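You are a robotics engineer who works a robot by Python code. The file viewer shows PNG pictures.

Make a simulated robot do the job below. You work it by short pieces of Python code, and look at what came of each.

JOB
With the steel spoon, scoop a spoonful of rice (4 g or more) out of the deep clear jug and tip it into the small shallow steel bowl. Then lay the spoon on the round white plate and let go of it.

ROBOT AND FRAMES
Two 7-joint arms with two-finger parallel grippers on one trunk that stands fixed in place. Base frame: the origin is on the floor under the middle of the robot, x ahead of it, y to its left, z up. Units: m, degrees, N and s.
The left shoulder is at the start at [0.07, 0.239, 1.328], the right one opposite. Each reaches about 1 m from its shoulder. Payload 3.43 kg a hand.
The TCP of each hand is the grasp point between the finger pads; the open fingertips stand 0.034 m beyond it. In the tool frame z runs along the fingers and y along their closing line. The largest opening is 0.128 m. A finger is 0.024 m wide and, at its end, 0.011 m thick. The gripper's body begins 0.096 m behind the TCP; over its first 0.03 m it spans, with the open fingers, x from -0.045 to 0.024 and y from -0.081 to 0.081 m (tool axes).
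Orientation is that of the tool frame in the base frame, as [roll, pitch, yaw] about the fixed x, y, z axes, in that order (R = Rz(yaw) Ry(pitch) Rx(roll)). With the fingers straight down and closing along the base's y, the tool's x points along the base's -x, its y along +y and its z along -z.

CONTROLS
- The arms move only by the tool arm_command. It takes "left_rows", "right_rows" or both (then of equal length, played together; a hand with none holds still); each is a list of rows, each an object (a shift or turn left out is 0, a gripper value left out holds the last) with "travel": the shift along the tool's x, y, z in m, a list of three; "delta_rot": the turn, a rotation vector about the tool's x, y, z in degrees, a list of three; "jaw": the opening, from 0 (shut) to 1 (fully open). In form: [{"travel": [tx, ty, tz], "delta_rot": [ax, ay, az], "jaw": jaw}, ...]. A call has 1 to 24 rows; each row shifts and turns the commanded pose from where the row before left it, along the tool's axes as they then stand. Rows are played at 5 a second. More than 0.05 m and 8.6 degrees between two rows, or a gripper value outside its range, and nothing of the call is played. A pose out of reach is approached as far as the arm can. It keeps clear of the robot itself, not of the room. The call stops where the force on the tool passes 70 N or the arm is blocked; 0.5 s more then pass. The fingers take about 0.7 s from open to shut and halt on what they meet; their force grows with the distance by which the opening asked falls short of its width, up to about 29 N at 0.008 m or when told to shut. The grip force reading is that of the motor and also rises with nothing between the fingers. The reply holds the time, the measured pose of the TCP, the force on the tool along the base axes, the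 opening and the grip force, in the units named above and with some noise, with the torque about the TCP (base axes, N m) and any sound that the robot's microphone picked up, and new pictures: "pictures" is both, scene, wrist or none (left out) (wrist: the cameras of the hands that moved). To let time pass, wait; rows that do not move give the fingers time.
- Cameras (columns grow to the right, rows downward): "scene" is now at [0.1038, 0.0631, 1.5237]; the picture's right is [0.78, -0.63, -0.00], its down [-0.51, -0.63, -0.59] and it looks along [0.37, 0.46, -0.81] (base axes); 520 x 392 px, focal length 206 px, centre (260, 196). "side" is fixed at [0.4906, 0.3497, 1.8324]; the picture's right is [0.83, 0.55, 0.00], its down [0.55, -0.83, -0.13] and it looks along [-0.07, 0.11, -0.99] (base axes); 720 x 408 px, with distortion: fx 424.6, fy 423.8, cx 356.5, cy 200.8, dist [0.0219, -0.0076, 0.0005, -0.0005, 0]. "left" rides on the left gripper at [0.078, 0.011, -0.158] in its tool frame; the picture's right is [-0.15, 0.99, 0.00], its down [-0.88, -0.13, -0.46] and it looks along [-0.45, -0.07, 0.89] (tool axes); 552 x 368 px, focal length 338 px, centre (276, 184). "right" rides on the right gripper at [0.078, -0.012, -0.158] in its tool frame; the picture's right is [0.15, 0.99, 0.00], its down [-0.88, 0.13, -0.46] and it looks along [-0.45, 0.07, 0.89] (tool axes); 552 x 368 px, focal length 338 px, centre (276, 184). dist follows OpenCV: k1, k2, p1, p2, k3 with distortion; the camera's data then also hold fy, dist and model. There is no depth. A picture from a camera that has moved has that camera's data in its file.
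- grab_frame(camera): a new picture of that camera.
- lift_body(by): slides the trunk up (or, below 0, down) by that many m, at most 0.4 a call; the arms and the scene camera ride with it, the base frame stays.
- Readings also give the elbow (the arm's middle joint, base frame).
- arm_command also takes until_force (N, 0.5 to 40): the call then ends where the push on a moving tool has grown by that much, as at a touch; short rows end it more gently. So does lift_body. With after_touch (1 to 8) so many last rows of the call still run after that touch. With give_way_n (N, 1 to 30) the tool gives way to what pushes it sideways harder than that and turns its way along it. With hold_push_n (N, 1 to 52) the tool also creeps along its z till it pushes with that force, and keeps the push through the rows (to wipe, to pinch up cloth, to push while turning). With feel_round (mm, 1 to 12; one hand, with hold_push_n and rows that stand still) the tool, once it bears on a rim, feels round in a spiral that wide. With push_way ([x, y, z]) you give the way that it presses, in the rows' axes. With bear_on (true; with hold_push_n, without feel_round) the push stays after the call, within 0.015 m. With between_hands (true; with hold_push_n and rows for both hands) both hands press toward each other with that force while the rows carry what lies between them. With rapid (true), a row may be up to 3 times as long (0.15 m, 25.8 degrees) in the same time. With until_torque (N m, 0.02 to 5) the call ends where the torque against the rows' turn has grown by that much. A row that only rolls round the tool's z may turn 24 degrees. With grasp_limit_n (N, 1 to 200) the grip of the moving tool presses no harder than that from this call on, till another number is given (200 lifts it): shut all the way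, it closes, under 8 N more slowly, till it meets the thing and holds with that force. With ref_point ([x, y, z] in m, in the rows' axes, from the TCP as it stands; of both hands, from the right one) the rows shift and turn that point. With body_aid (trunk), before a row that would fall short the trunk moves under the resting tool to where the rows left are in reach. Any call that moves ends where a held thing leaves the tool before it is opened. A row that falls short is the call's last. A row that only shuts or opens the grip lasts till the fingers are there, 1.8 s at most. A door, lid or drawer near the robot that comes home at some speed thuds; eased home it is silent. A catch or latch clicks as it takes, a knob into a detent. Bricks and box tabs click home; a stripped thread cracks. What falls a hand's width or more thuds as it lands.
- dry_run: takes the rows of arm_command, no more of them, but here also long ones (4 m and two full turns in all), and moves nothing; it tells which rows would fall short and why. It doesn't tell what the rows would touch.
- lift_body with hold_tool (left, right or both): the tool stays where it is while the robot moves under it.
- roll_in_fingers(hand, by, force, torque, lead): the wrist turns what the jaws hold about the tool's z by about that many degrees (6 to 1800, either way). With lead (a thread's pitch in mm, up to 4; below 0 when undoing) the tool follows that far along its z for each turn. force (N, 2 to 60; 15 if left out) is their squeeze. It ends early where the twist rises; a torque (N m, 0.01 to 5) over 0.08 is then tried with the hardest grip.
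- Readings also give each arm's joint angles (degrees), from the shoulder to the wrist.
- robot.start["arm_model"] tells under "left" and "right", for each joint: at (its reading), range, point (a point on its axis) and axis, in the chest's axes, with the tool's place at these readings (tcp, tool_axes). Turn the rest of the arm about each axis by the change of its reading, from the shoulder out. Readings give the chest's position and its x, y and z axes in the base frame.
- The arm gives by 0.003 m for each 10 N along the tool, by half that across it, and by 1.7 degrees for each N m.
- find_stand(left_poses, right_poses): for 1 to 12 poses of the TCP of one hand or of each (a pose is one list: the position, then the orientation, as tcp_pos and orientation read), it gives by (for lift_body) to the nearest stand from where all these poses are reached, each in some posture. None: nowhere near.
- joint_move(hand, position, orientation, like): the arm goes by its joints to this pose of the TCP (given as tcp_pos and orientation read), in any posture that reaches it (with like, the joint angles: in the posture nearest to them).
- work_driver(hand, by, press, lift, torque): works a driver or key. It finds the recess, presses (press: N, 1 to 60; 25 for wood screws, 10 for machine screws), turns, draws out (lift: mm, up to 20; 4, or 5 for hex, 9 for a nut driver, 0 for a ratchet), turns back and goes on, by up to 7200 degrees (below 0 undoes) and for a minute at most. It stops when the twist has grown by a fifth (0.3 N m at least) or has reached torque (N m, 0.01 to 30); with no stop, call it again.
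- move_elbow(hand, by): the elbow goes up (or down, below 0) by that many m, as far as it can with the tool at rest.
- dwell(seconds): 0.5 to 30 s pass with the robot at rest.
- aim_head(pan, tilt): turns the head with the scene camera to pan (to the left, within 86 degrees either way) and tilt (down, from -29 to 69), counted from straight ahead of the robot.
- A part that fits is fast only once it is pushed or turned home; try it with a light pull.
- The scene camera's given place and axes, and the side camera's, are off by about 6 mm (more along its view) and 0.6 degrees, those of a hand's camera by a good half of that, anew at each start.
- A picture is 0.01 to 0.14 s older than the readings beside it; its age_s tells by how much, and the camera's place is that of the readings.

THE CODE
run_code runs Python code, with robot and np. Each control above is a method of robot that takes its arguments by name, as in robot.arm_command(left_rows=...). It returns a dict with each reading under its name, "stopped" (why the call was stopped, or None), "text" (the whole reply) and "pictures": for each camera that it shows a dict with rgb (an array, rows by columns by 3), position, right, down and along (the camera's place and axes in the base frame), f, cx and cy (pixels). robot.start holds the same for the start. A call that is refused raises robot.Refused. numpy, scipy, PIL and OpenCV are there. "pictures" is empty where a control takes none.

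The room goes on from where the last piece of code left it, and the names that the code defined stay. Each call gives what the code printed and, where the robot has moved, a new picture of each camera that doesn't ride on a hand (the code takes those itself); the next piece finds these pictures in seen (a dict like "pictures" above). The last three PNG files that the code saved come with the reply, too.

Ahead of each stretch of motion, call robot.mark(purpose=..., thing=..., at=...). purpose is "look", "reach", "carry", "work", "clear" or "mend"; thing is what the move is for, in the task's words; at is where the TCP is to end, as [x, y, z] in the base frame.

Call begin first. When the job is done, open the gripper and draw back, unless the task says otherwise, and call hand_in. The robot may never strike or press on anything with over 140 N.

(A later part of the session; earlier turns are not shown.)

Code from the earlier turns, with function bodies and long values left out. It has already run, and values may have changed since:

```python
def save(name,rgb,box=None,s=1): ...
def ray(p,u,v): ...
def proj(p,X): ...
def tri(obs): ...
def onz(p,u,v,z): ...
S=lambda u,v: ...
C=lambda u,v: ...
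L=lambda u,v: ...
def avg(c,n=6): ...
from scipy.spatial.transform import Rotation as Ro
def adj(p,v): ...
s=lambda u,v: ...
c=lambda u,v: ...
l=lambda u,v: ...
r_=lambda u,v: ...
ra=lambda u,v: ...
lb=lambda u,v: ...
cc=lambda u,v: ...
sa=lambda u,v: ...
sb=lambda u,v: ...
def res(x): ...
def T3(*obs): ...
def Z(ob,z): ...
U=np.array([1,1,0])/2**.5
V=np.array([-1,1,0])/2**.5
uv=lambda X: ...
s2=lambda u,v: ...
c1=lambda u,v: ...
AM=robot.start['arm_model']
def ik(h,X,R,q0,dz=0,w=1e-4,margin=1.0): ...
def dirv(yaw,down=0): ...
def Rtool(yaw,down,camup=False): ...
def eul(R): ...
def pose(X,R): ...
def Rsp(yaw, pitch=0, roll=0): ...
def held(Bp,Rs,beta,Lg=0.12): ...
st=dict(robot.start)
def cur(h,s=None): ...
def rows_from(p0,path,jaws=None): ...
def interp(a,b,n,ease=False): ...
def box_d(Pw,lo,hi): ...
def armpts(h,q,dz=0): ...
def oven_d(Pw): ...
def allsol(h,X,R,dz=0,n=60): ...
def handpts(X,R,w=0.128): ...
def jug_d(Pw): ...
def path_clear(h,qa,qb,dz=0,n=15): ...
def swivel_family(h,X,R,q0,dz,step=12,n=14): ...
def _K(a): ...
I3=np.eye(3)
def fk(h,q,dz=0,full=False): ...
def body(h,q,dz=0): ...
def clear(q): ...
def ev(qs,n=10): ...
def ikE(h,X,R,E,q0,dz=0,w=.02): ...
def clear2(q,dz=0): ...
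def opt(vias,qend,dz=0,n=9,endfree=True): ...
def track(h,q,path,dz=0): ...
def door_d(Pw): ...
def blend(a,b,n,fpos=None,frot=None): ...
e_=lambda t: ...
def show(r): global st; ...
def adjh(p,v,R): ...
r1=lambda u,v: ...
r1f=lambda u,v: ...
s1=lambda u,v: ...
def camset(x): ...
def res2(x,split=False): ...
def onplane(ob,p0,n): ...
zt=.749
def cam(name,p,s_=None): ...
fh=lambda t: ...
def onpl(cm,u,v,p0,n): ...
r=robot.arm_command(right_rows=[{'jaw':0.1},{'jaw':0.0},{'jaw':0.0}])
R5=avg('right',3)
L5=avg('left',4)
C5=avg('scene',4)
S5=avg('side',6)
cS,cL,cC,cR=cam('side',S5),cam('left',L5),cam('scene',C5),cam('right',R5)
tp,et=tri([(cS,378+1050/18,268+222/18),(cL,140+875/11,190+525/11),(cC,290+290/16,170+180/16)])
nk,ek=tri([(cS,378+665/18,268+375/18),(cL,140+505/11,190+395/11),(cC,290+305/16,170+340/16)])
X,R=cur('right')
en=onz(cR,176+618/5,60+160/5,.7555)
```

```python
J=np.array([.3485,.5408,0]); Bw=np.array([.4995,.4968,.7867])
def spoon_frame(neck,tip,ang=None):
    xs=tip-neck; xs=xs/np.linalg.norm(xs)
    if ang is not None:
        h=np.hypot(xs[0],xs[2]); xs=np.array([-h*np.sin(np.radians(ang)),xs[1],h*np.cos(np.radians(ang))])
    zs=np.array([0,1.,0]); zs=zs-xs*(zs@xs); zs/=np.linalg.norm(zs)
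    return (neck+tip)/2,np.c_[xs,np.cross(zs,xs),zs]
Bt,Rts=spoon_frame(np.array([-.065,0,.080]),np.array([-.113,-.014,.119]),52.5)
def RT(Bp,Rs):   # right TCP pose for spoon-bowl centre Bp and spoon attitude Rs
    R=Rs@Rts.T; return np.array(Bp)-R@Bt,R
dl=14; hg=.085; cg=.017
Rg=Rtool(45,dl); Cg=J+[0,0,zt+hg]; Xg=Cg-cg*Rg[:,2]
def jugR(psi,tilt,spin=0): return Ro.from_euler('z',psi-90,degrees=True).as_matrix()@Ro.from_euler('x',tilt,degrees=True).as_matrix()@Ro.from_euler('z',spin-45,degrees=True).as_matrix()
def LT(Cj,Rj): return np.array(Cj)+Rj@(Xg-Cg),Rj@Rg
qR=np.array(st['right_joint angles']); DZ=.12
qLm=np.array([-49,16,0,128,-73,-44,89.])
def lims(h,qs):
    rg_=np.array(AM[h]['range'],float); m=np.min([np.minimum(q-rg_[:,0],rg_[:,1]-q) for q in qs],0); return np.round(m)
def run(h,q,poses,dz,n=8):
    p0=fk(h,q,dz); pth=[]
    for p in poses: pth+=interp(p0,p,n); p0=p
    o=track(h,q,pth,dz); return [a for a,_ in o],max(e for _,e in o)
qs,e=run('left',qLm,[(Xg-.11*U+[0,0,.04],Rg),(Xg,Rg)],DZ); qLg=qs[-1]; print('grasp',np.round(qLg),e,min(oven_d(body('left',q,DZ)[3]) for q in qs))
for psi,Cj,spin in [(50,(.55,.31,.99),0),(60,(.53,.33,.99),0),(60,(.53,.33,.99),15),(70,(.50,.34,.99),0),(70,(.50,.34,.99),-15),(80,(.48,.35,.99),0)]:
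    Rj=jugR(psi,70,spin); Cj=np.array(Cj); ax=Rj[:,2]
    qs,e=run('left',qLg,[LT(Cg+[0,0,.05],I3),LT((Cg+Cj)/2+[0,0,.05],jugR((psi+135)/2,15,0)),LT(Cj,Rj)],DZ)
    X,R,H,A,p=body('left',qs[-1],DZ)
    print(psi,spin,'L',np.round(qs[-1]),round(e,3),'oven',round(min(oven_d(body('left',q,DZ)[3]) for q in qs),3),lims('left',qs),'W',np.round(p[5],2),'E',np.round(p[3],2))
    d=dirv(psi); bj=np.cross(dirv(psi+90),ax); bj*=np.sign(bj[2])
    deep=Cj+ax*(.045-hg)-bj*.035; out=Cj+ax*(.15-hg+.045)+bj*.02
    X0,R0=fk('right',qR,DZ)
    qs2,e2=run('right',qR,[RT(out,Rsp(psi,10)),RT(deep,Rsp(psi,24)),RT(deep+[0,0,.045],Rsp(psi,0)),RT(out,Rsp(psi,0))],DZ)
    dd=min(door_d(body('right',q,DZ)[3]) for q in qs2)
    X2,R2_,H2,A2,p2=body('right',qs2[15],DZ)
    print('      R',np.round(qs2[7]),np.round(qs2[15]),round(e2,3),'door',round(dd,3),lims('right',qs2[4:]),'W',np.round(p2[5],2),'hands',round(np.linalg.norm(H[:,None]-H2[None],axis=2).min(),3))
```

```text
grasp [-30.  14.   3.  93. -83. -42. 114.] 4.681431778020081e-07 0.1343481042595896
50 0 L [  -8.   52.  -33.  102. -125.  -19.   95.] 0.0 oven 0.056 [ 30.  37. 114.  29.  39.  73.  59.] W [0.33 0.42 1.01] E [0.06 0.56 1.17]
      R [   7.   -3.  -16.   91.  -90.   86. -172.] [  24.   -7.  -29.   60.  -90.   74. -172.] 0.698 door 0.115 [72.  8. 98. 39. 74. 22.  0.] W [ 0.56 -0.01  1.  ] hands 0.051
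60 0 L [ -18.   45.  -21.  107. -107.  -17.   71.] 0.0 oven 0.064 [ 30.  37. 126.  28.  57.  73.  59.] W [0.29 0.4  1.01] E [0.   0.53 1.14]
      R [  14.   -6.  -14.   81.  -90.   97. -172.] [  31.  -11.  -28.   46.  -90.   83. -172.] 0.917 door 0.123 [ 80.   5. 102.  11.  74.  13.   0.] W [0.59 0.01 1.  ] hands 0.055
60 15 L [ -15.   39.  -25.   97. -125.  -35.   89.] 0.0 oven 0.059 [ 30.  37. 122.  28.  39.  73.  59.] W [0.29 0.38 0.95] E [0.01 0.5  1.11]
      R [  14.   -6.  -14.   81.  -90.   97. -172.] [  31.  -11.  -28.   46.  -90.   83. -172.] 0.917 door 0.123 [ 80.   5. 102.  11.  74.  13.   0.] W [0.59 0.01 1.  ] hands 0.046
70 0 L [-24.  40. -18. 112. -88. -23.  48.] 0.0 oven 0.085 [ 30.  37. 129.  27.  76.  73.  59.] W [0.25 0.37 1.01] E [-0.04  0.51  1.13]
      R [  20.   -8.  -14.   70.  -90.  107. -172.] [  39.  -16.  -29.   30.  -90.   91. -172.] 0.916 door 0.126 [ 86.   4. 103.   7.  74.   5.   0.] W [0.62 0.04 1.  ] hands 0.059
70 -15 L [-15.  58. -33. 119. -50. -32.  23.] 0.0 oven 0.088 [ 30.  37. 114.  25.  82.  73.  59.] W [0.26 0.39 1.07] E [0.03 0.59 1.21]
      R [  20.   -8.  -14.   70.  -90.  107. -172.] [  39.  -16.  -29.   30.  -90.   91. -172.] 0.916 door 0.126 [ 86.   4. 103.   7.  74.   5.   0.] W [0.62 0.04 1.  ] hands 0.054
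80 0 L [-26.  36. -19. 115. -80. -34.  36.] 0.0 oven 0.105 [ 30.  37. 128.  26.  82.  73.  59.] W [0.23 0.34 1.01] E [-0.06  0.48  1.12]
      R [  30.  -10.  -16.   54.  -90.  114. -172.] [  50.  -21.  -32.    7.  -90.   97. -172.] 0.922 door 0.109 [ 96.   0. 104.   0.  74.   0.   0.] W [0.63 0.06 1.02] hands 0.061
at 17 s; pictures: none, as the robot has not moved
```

```python
def scoop_pts(psi,Cj,tilt=70,spin=0):
    Rj=jugR(psi,tilt,spin); Cj=np.array(Cj); ax=Rj[:,2]; bj=np.cross(dirv(psi+90),ax); bj*=np.sign(bj[2])
    return Rj,ax,bj,Cj+ax*(.045-hg)-bj*.035,Cj+ax*(.15-hg+.045)+bj*.02
def dump_pose(Bp,psi,pit,rol):
    X,R=RT(Bp,Rsp(psi,0)); w=X-.236*R[:,2]-Bp; w[2]=0; w/=-np.linalg.norm(w)
    R2_=Ro.from_rotvec(np.cross([0,0,1],w)*np.radians(pit)).as_matrix()@R@Ro.from_euler('z',rol,degrees=True).as_matrix()
    return np.array(Bp)-R2_@Bt,R2_
for dzs,psi,Cj,spin in [(.12,60,(.53,.28,1.0),0),(.12,65,(.52,.28,1.0),-10),(.12,70,(.51,.28,1.0),0),(0,60,(.54,.28,.92),0),(0,70,(.52,.28,.92),0)]:
    Rj,ax,bj,deep,out=scoop_pts(psi,Cj,70,spin)
    ql=ik('left',Xg,Rg,qLg,dzs)[0]
    qs,e=run('left',ql,[LT(Cg+[0,0,.05],I3),LT((Cg+Cj)/2+[0,0,.05],jugR((psi+135)/2,15,0)),LT(Cj,Rj)],dzs)
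    X,R,H,A,p=body('left',qs[-1],dzs)
    print(dzs,psi,spin,'L',np.round(qs[-1]),round(e,3),'oven',round(min(oven_d(body('left',q,dzs)[3]) for q in qs),3),lims('left',qs),'W',np.round(p[5],2),'E',np.round(p[3],2))
    X0,R0=RT(out,Rsp(psi,10)); q0,e0,a0=ik('right',X0,R0,np.array([35,10,-60,85,95,-70,-30.]),dzs)
    qs2,e2=run('right',q0,[RT(deep,Rsp(psi,24)),RT(deep+[0,0,.045],Rsp(psi,0)),RT(out,Rsp(psi,0))],dzs)
    X2,R2_,H2,A2,p2=body('right',qs2[7],dzs)
    print('      R',np.round(q0),np.round(qs2[7]),round(e2,3),'door',round(min(door_d(body('right',q,dzs)[3]) for q in qs2),3),lims('right',qs2),'W',np.round(p2[5],2),'hands',round(np.linalg.norm(H[:,None]-H2[None],axis=2).min(),3))
qo=qs2[-1]
for dzd in [0,-.08]:
  for psi in [30,38,45]:
    ps=[dump_pose(Bw+[0,0,.10],psi,0,0),dump_pose(Bw+[0,0,.05],psi,12,0),dump_pose(Bw+[0,0,.02],psi,20,10),dump_pose(Bw+[0,0,.012],psi,20,35),dump_pose(Bw+[0,0,.015],psi,20,70)]
    qs3,e3=run('right',qo,ps,dzd,6)
    print(dzd,psi,round(e3,4),lims('right',qs3))
    for i,(X,R) in enumerate(ps):
        q=qs3[6*i+5]; Hh=handpts(X,R,.002); Rs_=R@Rts
        print('    ',np.round(q),'W',np.round(X-.236*R[:,2],2),'low',round(Hh[:,2].min()-zt,3),'tilt',round(np.degrees(np.arccos(Rs_[2,2]))),'jug',round(jug_d(Hh),3))
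```

```text
0.12 60 0 L [-16.  40. -23. 111. -87. -16.  47.] 0.0 oven 0.084 [ 30.  37. 124.  26.  76.  73.  59.] W [0.29 0.35 1.02] E [0.   0.51 1.12]
      R [ 26.  20. -48.  85. 124. -71.  -4.] [ 36.   3. -55.  56. 118. -71.  -1.] 0.0 door 0.112 [ 90.  18.  92.  31.  37.  29. 135.] W [ 0.59 -0.04  1.01] hands 0.049
0.12 65 -10 L [ -9.  52. -37. 119. -53. -31.  20.] 0.0 oven 0.098 [ 30.  37. 110.  25.  82.  73.  59.] W [0.28 0.34 1.06] E [0.05 0.56 1.17]
      R [ 29.  18. -49.  79. 125. -77.  -6.] [ 39.   1. -56.  49. 119. -77.  -4.] 0.0 door 0.094 [ 93.  13.  91.  16.  36.  20. 130.] W [ 0.61 -0.03  1.01] hands 0.053
0.12 70 0 L [-19.  38. -26. 115. -75. -29.  31.] 0.0 oven 0.103 [ 30.  37. 121.  25.  82.  73.  59.] W [0.26 0.31 1.02] E [-0.01  0.49  1.11]
      R [ 32.  16. -50.  73. 127. -84.  -7.] [ 42.  -2. -57.  42. 120. -83.  -8.] 2.49 door 0.083 [ 0.  0.  0.  0.  0.  0. 29.] W [ 0.63 -0.02  1.01] hands 0.049
0 60 0 L [-11.  49. -31. 117. -70. -24.  36.] 0.0 oven 0.01 [ 26.  44. 116.  13.  94.  60.  80.] W [0.3  0.35 0.94] E [0.04 0.55 1.03]
      R [ 28.  21. -48.  89. 125. -69.   1.] [ 38.   5. -56.  61. 119. -69.   4.] 0.0 door 0.105 [ 91.  21.  91.  43.  36.  33. 143.] W [ 0.6  -0.04  0.93] hands 0.049
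0 70 0 L [-14.  45. -33. 121. -65. -37.  25.] 0.0 oven 0.017 [ 26.  44. 114.  12.  98.  60.  80.] W [0.27 0.31 0.94] E [0.02 0.53 1.01]
      R [ 35.  18. -50.  77. 128. -82.  -2.] [ 43.   1. -57.  49. 121. -82.  -2.] 0.0 door 0.071 [ 98.  14.  90.  21.  34.  18. 136.] W [ 0.64 -0.02  0.93] hands 0.049
0 30 0.0 [77.  3. 73. 51. 37. 37. 76.]
Traceback (most recent call last):
  File "code36", line 27, in <module>
    print('    ',np.round(q),'W',np.round(X-.236*R[:,2],2),'low',round(Hh[:,2].min()-zt,3),'tilt',round(np.degrees(np.arccos(Rs_[2,2]))),'jug',round(jug_d(Hh),3))
                                                                                                  ~~~~~^^^^^^^^^^^^^^^^^^^^^^^^^^^^^^^^^
ValueError: cannot convert float NaN to integer
at 17 s; pictures: none, as the robot has not moved
```

```python
qo=np.array([26,20,-48,85,124,-71,-4.])
for dzd in [0,-.08]:
  for psi in [30,38,45]:
    ps=[dump_pose(Bw+[0,0,.10],psi,0,0),dump_pose(Bw+[0,0,.05],psi,12,0),dump_pose(Bw+[0,0,.02],psi,20,10),dump_pose(Bw+[0,0,.012],psi,20,35),dump_pose(Bw+[0,0,.015],psi,20,70)]
    qs3,e3=run('right',qo,ps,dzd,6)
    print(dzd,psi,round(e3,4),lims('right',qs3))
    for i,(X,R) in enumerate(ps):
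        q=qs3[6*i+5]; Hh=handpts(X,R,.002); Rs_=R@Rts
        print('    ',np.round(q),'W',np.round(X-.236*R[:,2],2),'low',round(Hh[:,2].min()-zt,3),'tilt',round(np.degrees(np.arccos(min(1,Rs_[2,2])))),'jug',round(jug_d(Hh),3),'E',np.round(body('right',q,dzd)[4][3],2))
    print('   ',robot.find_stand(right_poses=[pose(*p) for p in ps])['text'])
```

```text
0 30 0.0 [77.  2. 77. 51. 44. 52. 79.]
     [ 11. -21. -45.  53. 114. -40. -43.] W [0.37 0.18 0.83] low 0.012 tilt 0 jug 0.047 E [ 0.17 -0.07  0.95]
     [ 14. -16. -55.  60. 102. -27. -19.] W [0.37 0.17 0.86] low 0.014 tilt 12 jug 0.049 E [ 0.19 -0.1   0.94]
     [ 23. -12. -70.  65.  84. -17.  26.] W [0.37 0.18 0.89] low 0.029 tilt 25 jug 0.046 E [ 0.24 -0.12  0.95]
     [ 22. -13. -65.  67.  74. -21.  58.] W [0.39 0.19 0.92] low 0.048 tilt 44 jug 0.047 E [ 0.24 -0.11  0.95]
     [ 23. -17. -55.  67.  70. -30.  93.] W [0.43 0.19 0.95] low 0.1 tilt 77 jug 0.07 E [ 0.24 -0.09  0.96]
    by: -0.2
0 38 0.0 [84.  3. 79. 46. 43. 50. 92.]
     [ 18. -20. -46.  48. 116. -48. -40.] W [0.42 0.16 0.83] low 0.012 tilt 0 jug 0.063 E [ 0.21 -0.07  0.96]
     [ 20. -15. -55.  55. 106. -37. -20.] W [0.42 0.16 0.86] low 0.014 tilt 12 jug 0.066 E [ 0.22 -0.1   0.95]
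     [ 25. -12. -65.  61.  96. -29.  12.] W [0.42 0.17 0.89] low 0.029 tilt 25 jug 0.062 E [ 0.26 -0.12  0.96]
     [ 29. -12. -68.  63.  96. -27.  43.] W [0.43 0.18 0.92] low 0.048 tilt 44 jug 0.062 E [ 0.28 -0.12  0.97]
     [ 35. -13. -68.  60. 100. -28.  80.] W [0.48 0.18 0.95] low 0.1 tilt 77 jug 0.079 E [ 0.32 -0.11  1.  ]
    by: -0.2
0 45 0.0 [ 89.   3.  81.  37.  43.  48. 104.]
     [ 24. -20. -47.  39. 119. -57. -40.] W [0.46 0.16 0.83] low 0.012 tilt 0 jug 0.078 E [ 0.25 -0.07  0.98]
     [ 25. -16. -54.  48. 110. -46. -23.] W [0.46 0.15 0.86] low 0.014 tilt 12 jug 0.08 E [ 0.26 -0.09  0.97]
     [ 29. -14. -63.  55. 103. -39.   4.] W [0.46 0.16 0.89] low 0.029 tilt 25 jug 0.076 E [ 0.28 -0.11  0.97]
     [ 32. -14. -65.  56. 104. -38.  33.] W [0.47 0.17 0.92] low 0.048 tilt 44 jug 0.075 E [ 0.3  -0.11  0.99]
     [ 39. -16. -66.  51. 110. -38.  68.] W [0.51 0.18 0.95] low 0.1 tilt 77 jug 0.087 E [ 0.33 -0.09  1.02]
    by: -0.3
-0.08 30 0.0 [78.  0. 81. 56. 44. 53. 69.]
     [ 12. -16. -53.  71. 103. -29. -21.] W [0.37 0.18 0.83] low 0.012 tilt 0 jug 0.047 E [ 0.18 -0.1   0.86]
     [ 21. -10. -66.  76.  79. -18.  19.] W [0.37 0.17 0.86] low 0.014 tilt 12 jug 0.049 E [ 0.23 -0.13  0.86]
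     [ 17. -14. -59.  80.  54. -31.  49.] W [0.37 0.18 0.89] low 0.029 tilt 25 jug 0.046 E [ 0.21 -0.11  0.86]
     [ 14. -19. -51.  80.  51. -39.  70.] W [0.39 0.19 0.92] low 0.048 tilt 44 jug 0.047 E [ 0.19 -0.08  0.87]
     [ 17. -23. -44.  79.  50. -46. 103.] W [0.43 0.19 0.95] low 0.1 tilt 77 jug 0.07 E [ 0.21 -0.05  0.89]
    by: -0.2
-0.08 38 0.0 [84.  8. 77. 58. 44. 51. 71.]
     [ 18. -15. -52.  67. 108. -38. -20.] W [0.42 0.16 0.83] low 0.012 tilt 0 jug 0.063 E [ 0.21 -0.1   0.87]
     [ 24. -10. -63.  72.  95. -29.   5.] W [0.42 0.16 0.86] low 0.014 tilt 12 jug 0.066 E [ 0.25 -0.14  0.87]
     [ 30.  -9. -70.  76.  78. -27.  41.] W [0.42 0.17 0.89] low 0.029 tilt 25 jug 0.062 E [ 0.29 -0.14  0.89]
     [ 30. -11. -65.  76.  73. -32.  69.] W [0.43 0.18 0.92] low 0.048 tilt 44 jug 0.062 E [ 0.29 -0.13  0.89]
     [ 32. -15. -57.  73.  73. -39. 101.] W [0.48 0.18 0.95] low 0.1 tilt 77 jug 0.079 E [ 0.3  -0.1   0.91]
    by: -0.2
-0.08 45 0.0 [89.  8. 78. 60. 43. 49. 83.]
     [ 23. -15. -51.  62. 112. -47. -21.] W [0.46 0.16 0.83] low 0.012 tilt 0 jug 0.078 E [ 0.25 -0.1   0.88]
     [ 28. -11. -60.  67. 102. -39.  -2.] W [0.46 0.15 0.86] low 0.014 tilt 12 jug 0.08 E [ 0.28 -0.13  0.89]
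     [ 34.  -9. -68.  71.  94. -34.  26.] W [0.46 0.16 0.89] low 0.029 tilt 25 jug 0.076 E [ 0.31 -0.14  0.91]
     [ 37. -10. -69.  71.  94. -34.  55.] W [0.47 0.17 0.92] low 0.048 tilt 44 jug 0.075 E [ 0.33 -0.14  0.92]
     [ 43. -13. -67.  65.  98. -36.  89.] W [0.51 0.18 0.95] low 0.1 tilt 77 jug 0.087 E [ 0.36 -0.12  0.95]
    by: -0.3
at 17 s; pictures: scene, side
```

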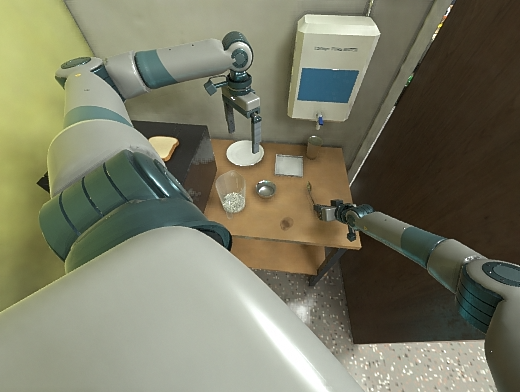

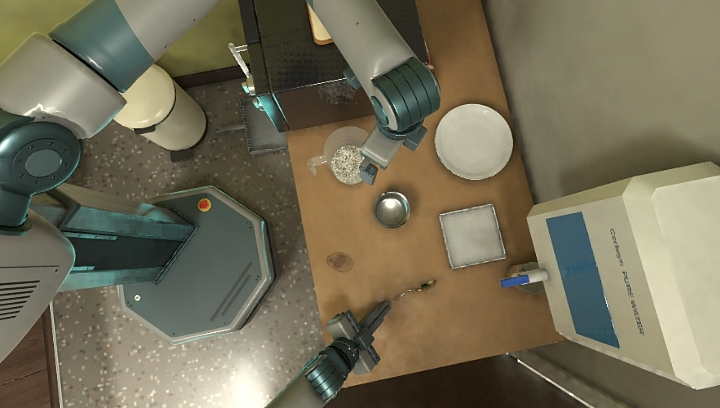

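```python
psi=62; Cj=np.array([.525,.28,1.0]); Rj,ax,bj,deep,out=scoop_pts(psi,Cj,70,-8)
Xw,Rw=RT(out,Rsp(psi,12))
qW,e,a=ik('right',Xw,Rw,np.array([22,15,-42,85,124,-71,-4.]),DZ); print(np.round(qW),e,Xw)
SPt=np.array([[.041,.004,.006],[-.065,0,.08],[-.113,-.014,.119],[-.075,-.007,.116],[-.1,-.007,.084]])
for t in np.linspace(0,1,13):
    q=qR+(qW-qR)*t; X,R,H,A,p=body('right',q,DZ); Sp=X+SPt@R.T
    print(round(t,2),np.round(X,2),'spoon low',round(Sp[:,2].min()-zt,3),'hand low',round(H[:,2].min()-zt,3),'door',round(door_d(np.r_[A,H]),3),'tap',round(box_d(np.r_[Sp,H],[.84,-.32,.75],[1.06,-.08,1.4]),3))
Xpre=Xg-.07*U+[0,0,.15]; Rpre=Rtool(40,14)
for like in [[-49,16,0,128,-73,-44,89.],[-48,5,8,128,-70,-35,75.]]:
  for Xp,Rp in [(Xg-.08*U+[0,0,.15],Rtool(40,12)),(Xg-.09*U+[0,0,.16]-.02*V,Rtool(38,12)),(Xg-.10*U+[0,0,.14]-.02*V,Rtool(40,10))]:
    q1,e,a=ik('left',Xp,Rp,np.array(like),DZ)
    qa=np.array(st['left_joint angles'])
    print(np.round(Xp,3),np.round(q1),round(e,4),np.round(np.min([clear2(qa+(q1-qa)*t,DZ)[1] for t in np.linspace(0,1,30)],0),3))
```

```text
[ 26.  18. -46.  84. 121. -74.   0.] 4.624976283893693e-09 [0.4399 0.0673 1.0617]
0.0 [0.61 0.27 0.91] spoon low 0.122 hand low 0.116 door 0.174 tap 0.062
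0.08 [0.59 0.3  0.94] spoon low 0.151 hand low 0.112 door 0.168 tap 0.047
0.17 [0.6  0.31 0.96] spoon low 0.153 hand low 0.133 door 0.162 tap 0.052
0.25 [0.63 0.3  0.98] spoon low 0.119 hand low 0.156 door 0.158 tap 0.077
0.33 [0.65 0.27 0.98] spoon low 0.082 hand low 0.182 door 0.157 tap 0.104
0.42 [0.67 0.23 0.95] spoon low 0.058 hand low 0.162 door 0.159 tap 0.137
0.5 [0.66 0.19 0.92] spoon low 0.054 hand low 0.1 door 0.15 tap 0.172
0.58 [0.63 0.16 0.89] spoon low 0.066 hand low 0.067 door 0.131 tap 0.202
0.67 [0.58 0.14 0.88] spoon low 0.078 hand low 0.067 door 0.119 tap 0.222
0.75 [0.53 0.13 0.89] spoon low 0.108 hand low 0.104 door 0.127 tap 0.24
0.83 [0.49 0.12 0.93] spoon low 0.152 hand low 0.111 door 0.1 tap 0.263
0.92 [0.46 0.1  0.99] spoon low 0.223 hand low 0.158 door 0.078 tap 0.293
1.0 [0.44 0.07 1.06] spoon low 0.301 hand low 0.223 door 0.054 tap 0.334
[0.28  0.473 0.988] [-48.  14.   3. 125. -74. -44.  97.] 0.0 [0.073 0.055 0.022 0.03  0.17  0.08 ]
[0.287 0.451 0.998] [-48.  14.   1. 127. -74. -44.  94.] 0.0 [0.074 0.06  0.042 0.032 0.179 0.078]
[0.28  0.444 0.978] [-47.  12.  -1. 122. -82. -46. 101.] 0.0 [0.067 0.051 0.046 0.02  0.158 0.07 ]
[0.28  0.473 0.988] [-46.   3.  13. 125. -72. -31.  90.] 0.0 [0.062 0.056 0.022 0.04  0.17  0.035]
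[0.287 0.451 0.998] [-47.   3.  10. 127. -72. -31.  87.] 0.0 [0.063 0.059 0.042 0.042 0.179 0.033]
[0.28  0.444 0.978] [-46.   3.   7. 122. -84. -35.  99.] 0.0 [0.059 0.052 0.046 0.029 0.157 0.033]
at 17 s; pictures: none, as the robot has not moved
```

```python
def doorh_d(Pw): return box_d(Pw,[.22,-.59,.985],[.385,-.523,1.04])
qLm,e,a=ik('left',Xg-.09*U+[0,0,.16]-.02*V,Rtool(38,12),np.array([-48,10,4,128,-72,-40,85.]),DZ); print(qLm)
qs,e=run('left',qLm,[(Xg-.11*U+[0,0,.04],Rg),(Xg,Rg)],DZ); qLg=qs[-1]
def left_path(psi,Cj,spin,back=.09,tilt=70):
    Rj=jugR(psi,tilt,spin); end=np.array(Cj)-back*Rj[:,2]; out_=[]
    for t in np.arange(1,25)/24:
        hz=e_((t-.1)/.8); C=Cg+(end-Cg)*np.array([hz,hz,0])+[0,0,(end[2]-Cg[2])*e_(t/.6)]
        ty=e_((t-.15)/.75); tt=e_((t-.3)/.7)
        out_.append(LT(C,jugR(135+(psi-135)*ty,tilt*tt,spin*ty)))
    return out_
for psi,cu,cv,cz,spin in [(62,.57,-.12,1.05,-8),(62,.57,-.12,1.10,-8),(55,.57,-.14,1.08,-8),(55,.57,-.14,1.08,-20),(70,.55,-.08,1.08,-8),(62,.57,-.15,1.10,0),(62,.57,-.15,1.10,-15),(50,.57,-.18,1.08,-15)]:
    Cj=cu*U+cv*V+[0,0,cz]; Rj,ax,bj,deep,out=scoop_pts(psi,Cj,70,spin)
    o=track('left',qLg,left_path(psi,Cj,spin)+[LT(Cj,Rj)],DZ); qs=[a for a,_ in o]
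    X,R,H,A,p=body('left',qs[-1],DZ)
    print(psi,np.round(Cj,2),spin,'L',np.round(qs[-1]),round(max(e for _,e in o),3),'oven',round(min(oven_d(body('left',q,DZ)[3]) for q in qs),3),round(min(oven_d(body('left',q,DZ)[2]) for q in qs),3),lims('left',qs),'E',np.round(p[3],2))
    X0,R0=RT(out-.09*ax,Rsp(psi,12)); q0,e0,a0=ik('right',X0,R0,np.array([30,10,-50,75,120,-70,0.]),DZ)
    qs2,e2=run('right',q0,[RT(deep,Rsp(psi,24)),RT(deep+[0,0,.045],Rsp(psi,0)),RT(out-.09*ax,Rsp(psi,0))],DZ)
    bs=[body('right',q,DZ) for q in qs2]
    print('      R',np.round(q0),np.round(qs2[7]),round(e2,3),'door',round(min(min(door_d(b[3])-.06,door_d(b[2])) for b in bs),3),'handle',round(min(min(doorh_d(b[3])-.06,doorh_d(b[2])) for b in bs),3),lims('right',qs2),'W',np.round(bs[7][4][5],2),'hands',round(np.linalg.norm(H[:,None]-bs[7][2][None],axis=2).min(),3))
```

```text
[-47.553    9.1207   5.3768 127.1115 -73.1256 -38.5261  91.2287]
62 [0.49 0.32 1.05] -8 L [-19.  61. -30. 125. -61. -29.  33.] 0.0 oven 0.096 0.029 [ 28.  32. 117.  19.  78.  79.  59.] E [0.03 0.61 1.23]
      R [ 30.   8. -52.  80. 117. -67.   3.] [ 35.   4. -57.  69. 114. -66.  10.] 0.0 door 0.121 handle 0.058 [ 93.  21.  90.  53.  42.  38. 148.] W [0.56 0.   1.06] hands 0.051
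62 [0.49 0.32 1.1 ] -8 L [-20.  66. -27. 132. -51. -33.  27.] 0.0 oven 0.12 0.029 [ 25.  32. 120.  12.  78.  78.  60.] E [0.03 0.63 1.26]
      R [ 33.  10. -52.  87. 117. -64.  10.] [ 37.   6. -57.  77. 113. -63.  17.] 0.0 door 0.112 handle 0.062 [ 94.  23.  90.  58.  43.  42. 155.] W [0.56 0.   1.11] hands 0.051
55 [0.5  0.3  1.08] -8 L [-13.  67. -32. 126. -59. -24.  35.] 0.0 oven 0.109 0.029 [ 27.  32. 115.  18.  78.  79.  59.] E [0.05 0.63 1.26]
      R [ 28.  12. -51.  91. 113. -57.  11.] [ 33.   8. -56.  81. 110. -57.  19.] 0.0 door 0.122 handle 0.066 [ 89.  25.  91.  54.  45.  48. 153.] W [ 0.54 -0.02  1.09] hands 0.051
55 [0.5  0.3  1.08] -20 L [ 14.  78. -60. 130. -37. -27.  23.] 0.0 oven 0.1 0.029 [25. 32. 87. 14. 78. 79. 59.] E [0.11 0.65 1.33]
      R [ 28.  12. -51.  91. 113. -57.  11.] [ 33.   8. -56.  81. 110. -57.  19.] 0.0 door 0.122 handle 0.066 [ 89.  25.  91.  54.  45.  48. 153.] W [ 0.54 -0.02  1.09] hands 0.054
70 [0.45 0.33 1.08] -8 L [-32.  59. -20. 135. -56. -38.  24.] 0.0 oven 0.116 0.029 [ 22.  32. 127.   9.  78.  77.  59.] E [-0.02  0.6   1.24]
      R [ 33.   7. -54.  81. 119. -71.   6.] [ 38.   2. -59.  71. 115. -70.  12.] 0.0 door 0.124 handle 0.072 [ 96.  20.  88.  56.  41.  35. 153.] W [0.56 0.03 1.09] hands 0.051
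62 [0.51 0.3  1.1 ] 0 L [-18.  55. -25. 129. -58. -30.  27.] 0.0 oven 0.109 0.029 [ 29.  32. 122.  14.  78.  75.  60.] E [0.02 0.58 1.19]
      R [ 33.  10. -49.  84. 117. -68.  10.] [ 37.   6. -54.  75. 114. -67.  16.] 0.0 door 0.093 handle 0.034 [ 95.  24.  93.  61.  42.  38. 156.] W [ 0.58 -0.02  1.11] hands 0.049
62 [0.51 0.3  1.1 ] -15 L [ -1.  70. -43. 134. -33. -37.  15.] 0.0 oven 0.119 0.029 [ 26.  32. 104.  10.  78.  78.  60.] E [0.09 0.64 1.28]
      R [ 33.  10. -49.  84. 117. -68.  10.] [ 37.   6. -54.  75. 114. -67.  16.] 0.0 door 0.093 handle 0.034 [ 95.  24.  93.  61.  42.  38. 156.] W [ 0.58 -0.02  1.11] hands 0.053
50 [0.53 0.28 1.08] -15 L [ 18.  72. -61. 125. -43. -23.  27.] 0.0 oven 0.105 0.029 [28. 32. 86. 19. 78. 79. 59.] E [0.13 0.64 1.3 ]
      R [ 26.  15. -49.  93. 112. -54.  11.] [ 31.  11. -54.  84. 109. -54.  20.] 0.0 door 0.109 handle 0.048 [ 88.  28.  93.  52.  45.  50. 152.] W [ 0.54 -0.05  1.09] hands 0.053
at 17 s; pictures: none, as the robot has not moved
```

```python
a=cur('right'); b=(a[0]+[-.03,-.02,.08],a[1])
pth=blend(a,b,8,fpos=lambda t:np.array([e_((t-.2)/.8),e_((t-.2)/.8),e_(t)]))
rows=rows_from(a,pth); d=robot.dry_run(right_rows=rows)['text']; print(d)
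if d=='every row is in reach':
    robot.mark(purpose='carry',thing='steel spoon',at=[float(v) for v in b[0]])
    r=robot.arm_command(right_rows=rows); show(r)
    R6=avg('right',3); save('a.png',R6['rgb'],box=(176,60,376,260),s=5)
    S6=avg('side',4); save('b.png',S6['rgb'],box=(310,255,440,375),s=8)
    C6=avg('scene',4); save('c.png',C6['rgb'],box=(290,170,370,240),s=14)
```

```text
every row is in reach
time_s: 18.7
left_tcp_pos: [0.4317, 0.5519, 1.0843]
left_orientation: [-179.9, -0.3, -180.0]
left_ft_force: [0.6, 0.1, -0.2]
left_ft_torque: [-0.03, -0.01, -0.03]
left_gripper_width: 0.128
left_grasp_force: 0.0
left_joint angles: [14.1, 84.5, -10.2, 114.8, 86.7, -95.8, 25.9]
left_elbow: [0.1123, 0.6636, 1.2923]
right_tcp_pos: [0.5792, 0.2517, 0.8641]
right_orientation: [170.5, 41.7, -120.8]
right_ft_force: [-0.3, -0.2, -0.5]
right_ft_torque: [-0.02, 0.02, -0.02]
right_gripper_width: 0.0015
right_grasp_force: 29.1
right_joint angles: [73.0, -1.0, -113.4, 78.0, -124.3, 24.0, -141.2]
right_elbow: [0.4714, -0.2018, 1.1904]
right joints allow a turn about the tool's z of: [240.0, -90.0]
trunk travel left (down, up): [-0.809, 0.131]
chest position: [0.0049, 0.0041, 1.3278]
chest axes: [[1.0, 0.0, -0.0034], [0.0, 1.0, -0.0026], [0.0034, 0.0026, 1.0]]
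head pan, tilt: [51.0, 53.7]
at 19 s; pictures: scene, side, a.png, b.png, c.png
```

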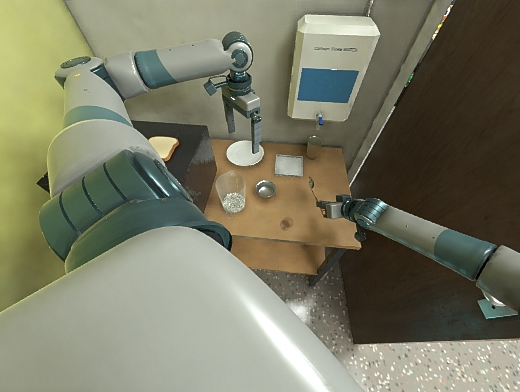

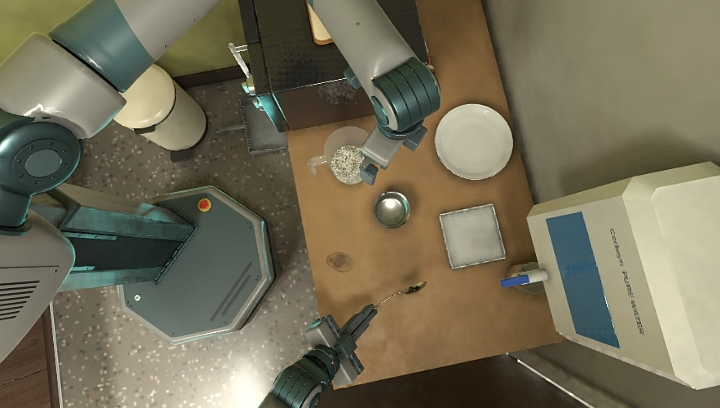

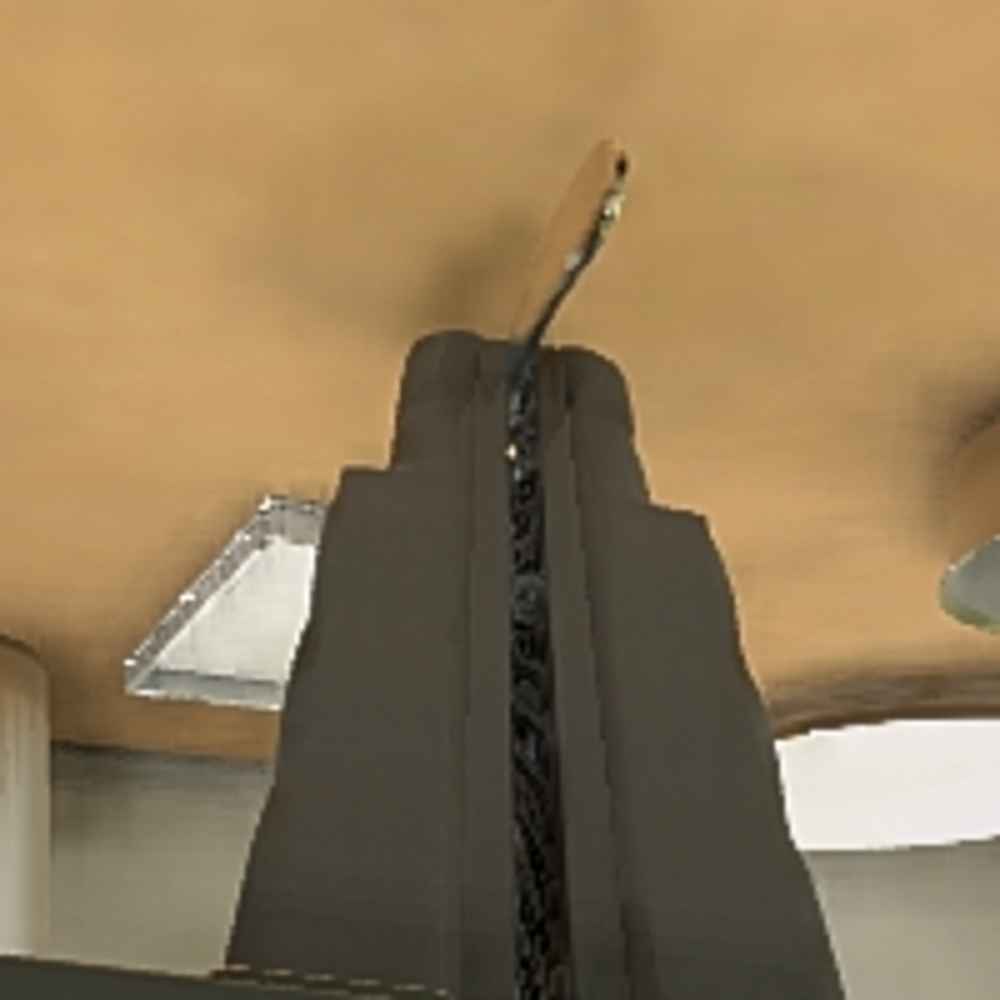

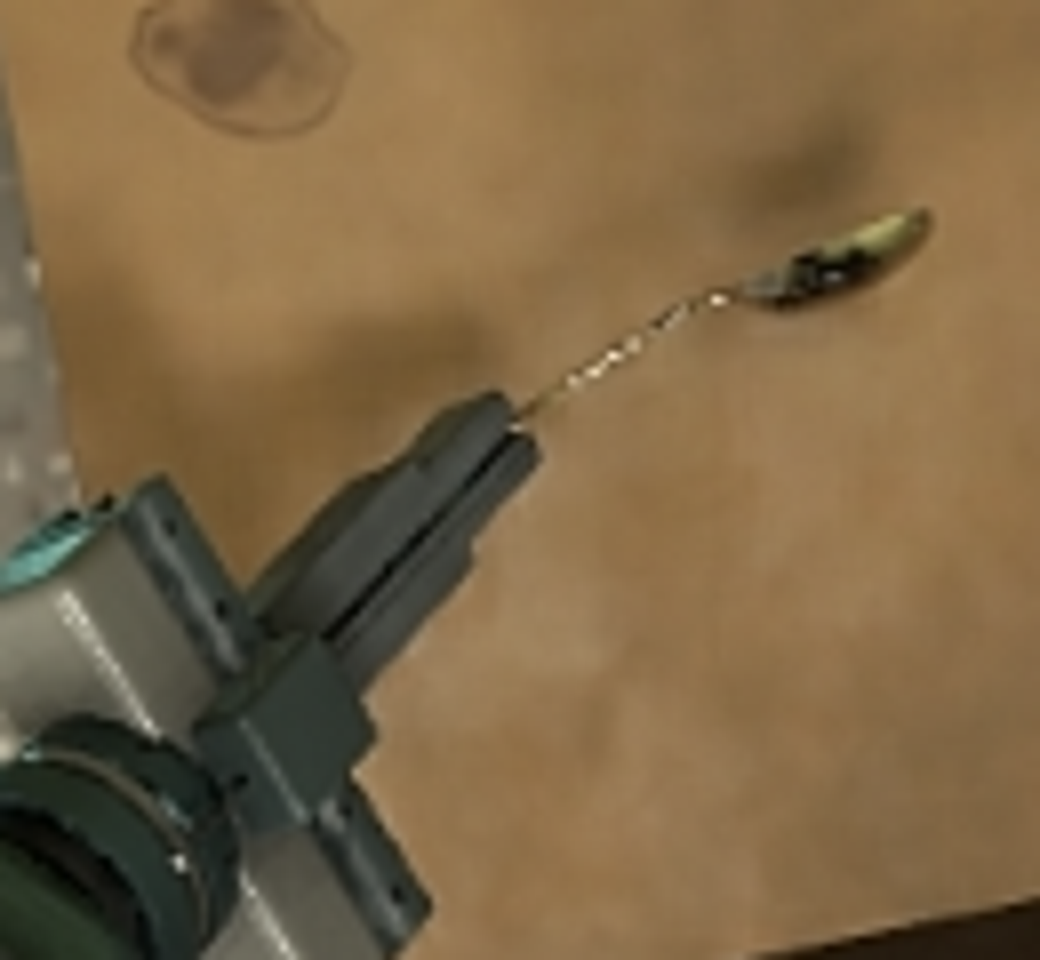

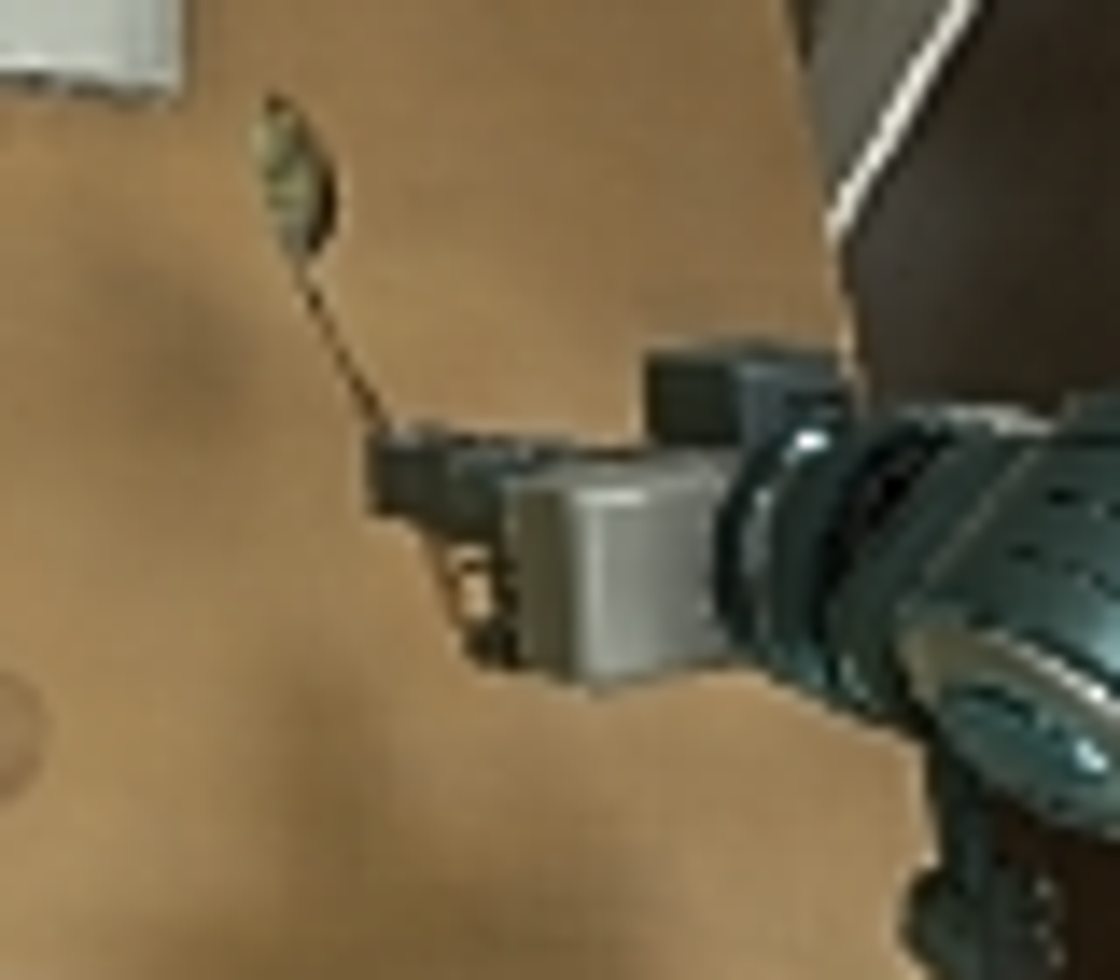

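```python
print('pred',np.round(track('right',qR,interp(fk('right',qR),(fk('right',qR)[0]+[-.03,-.02,.08],fk('right',qR)[1]),8))[-1][0]))
qR1=np.array(st['right_joint angles'])
psi=60; spin=-8; Cj=.57*U-.12*V+[0,0,1.07]; Rj,ax,bj,deep,out=scoop_pts(psi,Cj,70,spin)
wait=out-.07*ax; Xw,Rw=RT(wait,Rsp(psi,16)); print(Cj,wait,Xw)
qW,e,a=ik('right',Xw,Rw,np.array([30,10,-50,85,117,-67,5.]),DZ); print(np.round(qW),e)
for t in np.linspace(0,1,13):
    q=qR1+(qW-qR1)*t; X,R,H,A,p=body('right',q,DZ); Sp=X+SPt@R.T
    print(round(t,2),np.round(X,2),'spoon low',round(Sp[:,2].min()-zt,3),'hand low',round(H[:,2].min()-zt,3),'door',round(door_d(A)-.06,3),round(door_d(H),3),'dh',round(doorh_d(A)-.06,3),round(doorh_d(H),3),'tap',round(box_d(np.r_[Sp,H],[.84,-.32,.75],[1.06,-.08,1.4]),3))
```

```text
pred [  62.    2.  -96.   78. -124.   36. -158.]
[0.4879 0.3182 1.07  ] [0.4725 0.2916 1.1025] [0.4287 0.1661 1.1169]
[ 30.  12. -52.  92. 113. -61.  16.] 1.9475122049154963e-08
0.0 [0.58 0.25 0.99] spoon low 0.201 hand low 0.194 door 0.05 0.224 dh 0.172 0.181 tap 0.098
0.08 [0.53 0.29 1.01] spoon low 0.222 hand low 0.189 door 0.05 0.231 dh 0.167 0.202 tap 0.101
0.17 [0.51 0.31 1.06] spoon low 0.238 hand low 0.226 door 0.051 0.236 dh 0.157 0.202 tap 0.107
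0.25 [0.53 0.33 1.1 ] spoon low 0.243 hand low 0.281 door 0.055 0.236 dh 0.144 0.202 tap 0.115
0.33 [0.56 0.32 1.13] spoon low 0.253 hand low 0.329 door 0.061 0.234 dh 0.131 0.199 tap 0.124
0.42 [0.6  0.3  1.13] spoon low 0.272 hand low 0.322 door 0.069 0.23 dh 0.12 0.195 tap 0.121
0.5 [0.62 0.27 1.11] spoon low 0.293 hand low 0.287 door 0.08 0.189 dh 0.11 0.193 tap 0.121
0.58 [0.63 0.25 1.08] spoon low 0.301 hand low 0.245 door 0.091 0.175 dh 0.104 0.143 tap 0.128
0.67 [0.61 0.23 1.04] spoon low 0.262 hand low 0.22 door 0.101 0.164 dh 0.098 0.126 tap 0.136
0.75 [0.57 0.22 1.02] spoon low 0.234 hand low 0.234 door 0.108 0.181 dh 0.094 0.124 tap 0.15
0.83 [0.51 0.21 1.03] spoon low 0.245 hand low 0.217 door 0.113 0.161 dh 0.088 0.133 tap 0.178
0.92 [0.46 0.19 1.06] spoon low 0.296 hand low 0.23 door 0.115 0.147 dh 0.081 0.107 tap 0.218
1.0 [0.43 0.17 1.12] spoon low 0.345 hand low 0.282 door 0.113 0.134 dh 0.073 0.089 tap 0.27
at 19 s; pictures: none, as the robot has not moved
```

```python
robot.mark(purpose='carry',thing='steel spoon',at=[float(v) for v in Xw])
r=robot.lift_body(by=0.12); show(r)
try:
    r=robot.joint_move(hand='right',position=[float(v) for v in Xw],orientation=eul(Rw),like=[float(v) for v in qW]); show(r)
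except robot.Refused as ex: print('refused',ex)
S7=avg('side',4); C7=avg('scene',4); R7=avg('right',2); L7=avg('left',3)
save('a.png',S7['rgb'],box=(280,200,440,380),s=6); save('b.png',R7['rgb'],s=2); save('c.png',L7['rgb'],s=2)
```

```text
time_s: 20.8
left_tcp_pos: [0.4316, 0.5517, 1.2044]
left_orientation: [-179.9, -0.3, -180.0]
left_ft_force: [-0.4, -0.5, -0.4]
left_ft_torque: [0.0, -0.01, 0.02]
left_gripper_width: 0.128
left_grasp_force: 0.0
left_joint angles: [13.3, 84.6, -9.4, 115.0, 86.8, -95.8, 25.9]
left_elbow: [0.1117, 0.6634, 1.4132]
right_tcp_pos: [0.579, 0.2518, 0.9854]
right_orientation: [170.4, 41.7, -121.0]
right_ft_force: [0.4, 0.4, -0.6]
right_ft_torque: [-0.06, 0.07, -0.01]
right_gripper_width: 0.0015
right_grasp_force: 28.5
right_joint angles: [73.5, -1.2, -114.1, 78.2, -124.7, 23.6, -140.0]
right_elbow: [0.4754, -0.2024, 1.3133]
trunk travel left (down, up): [-0.929, 0.011]
chest position: [0.004, 0.0037, 1.4486]
chest axes: [[1.0, 0.0, -0.0036], [0.0, 1.0, -0.0027], [0.0036, 0.0027, 1.0]]
head pan, tilt: [51.0, 53.7]
refused it found no way there; nothing moved
at 21 s; pictures: scene, side, a.png, b.png, c.png
```

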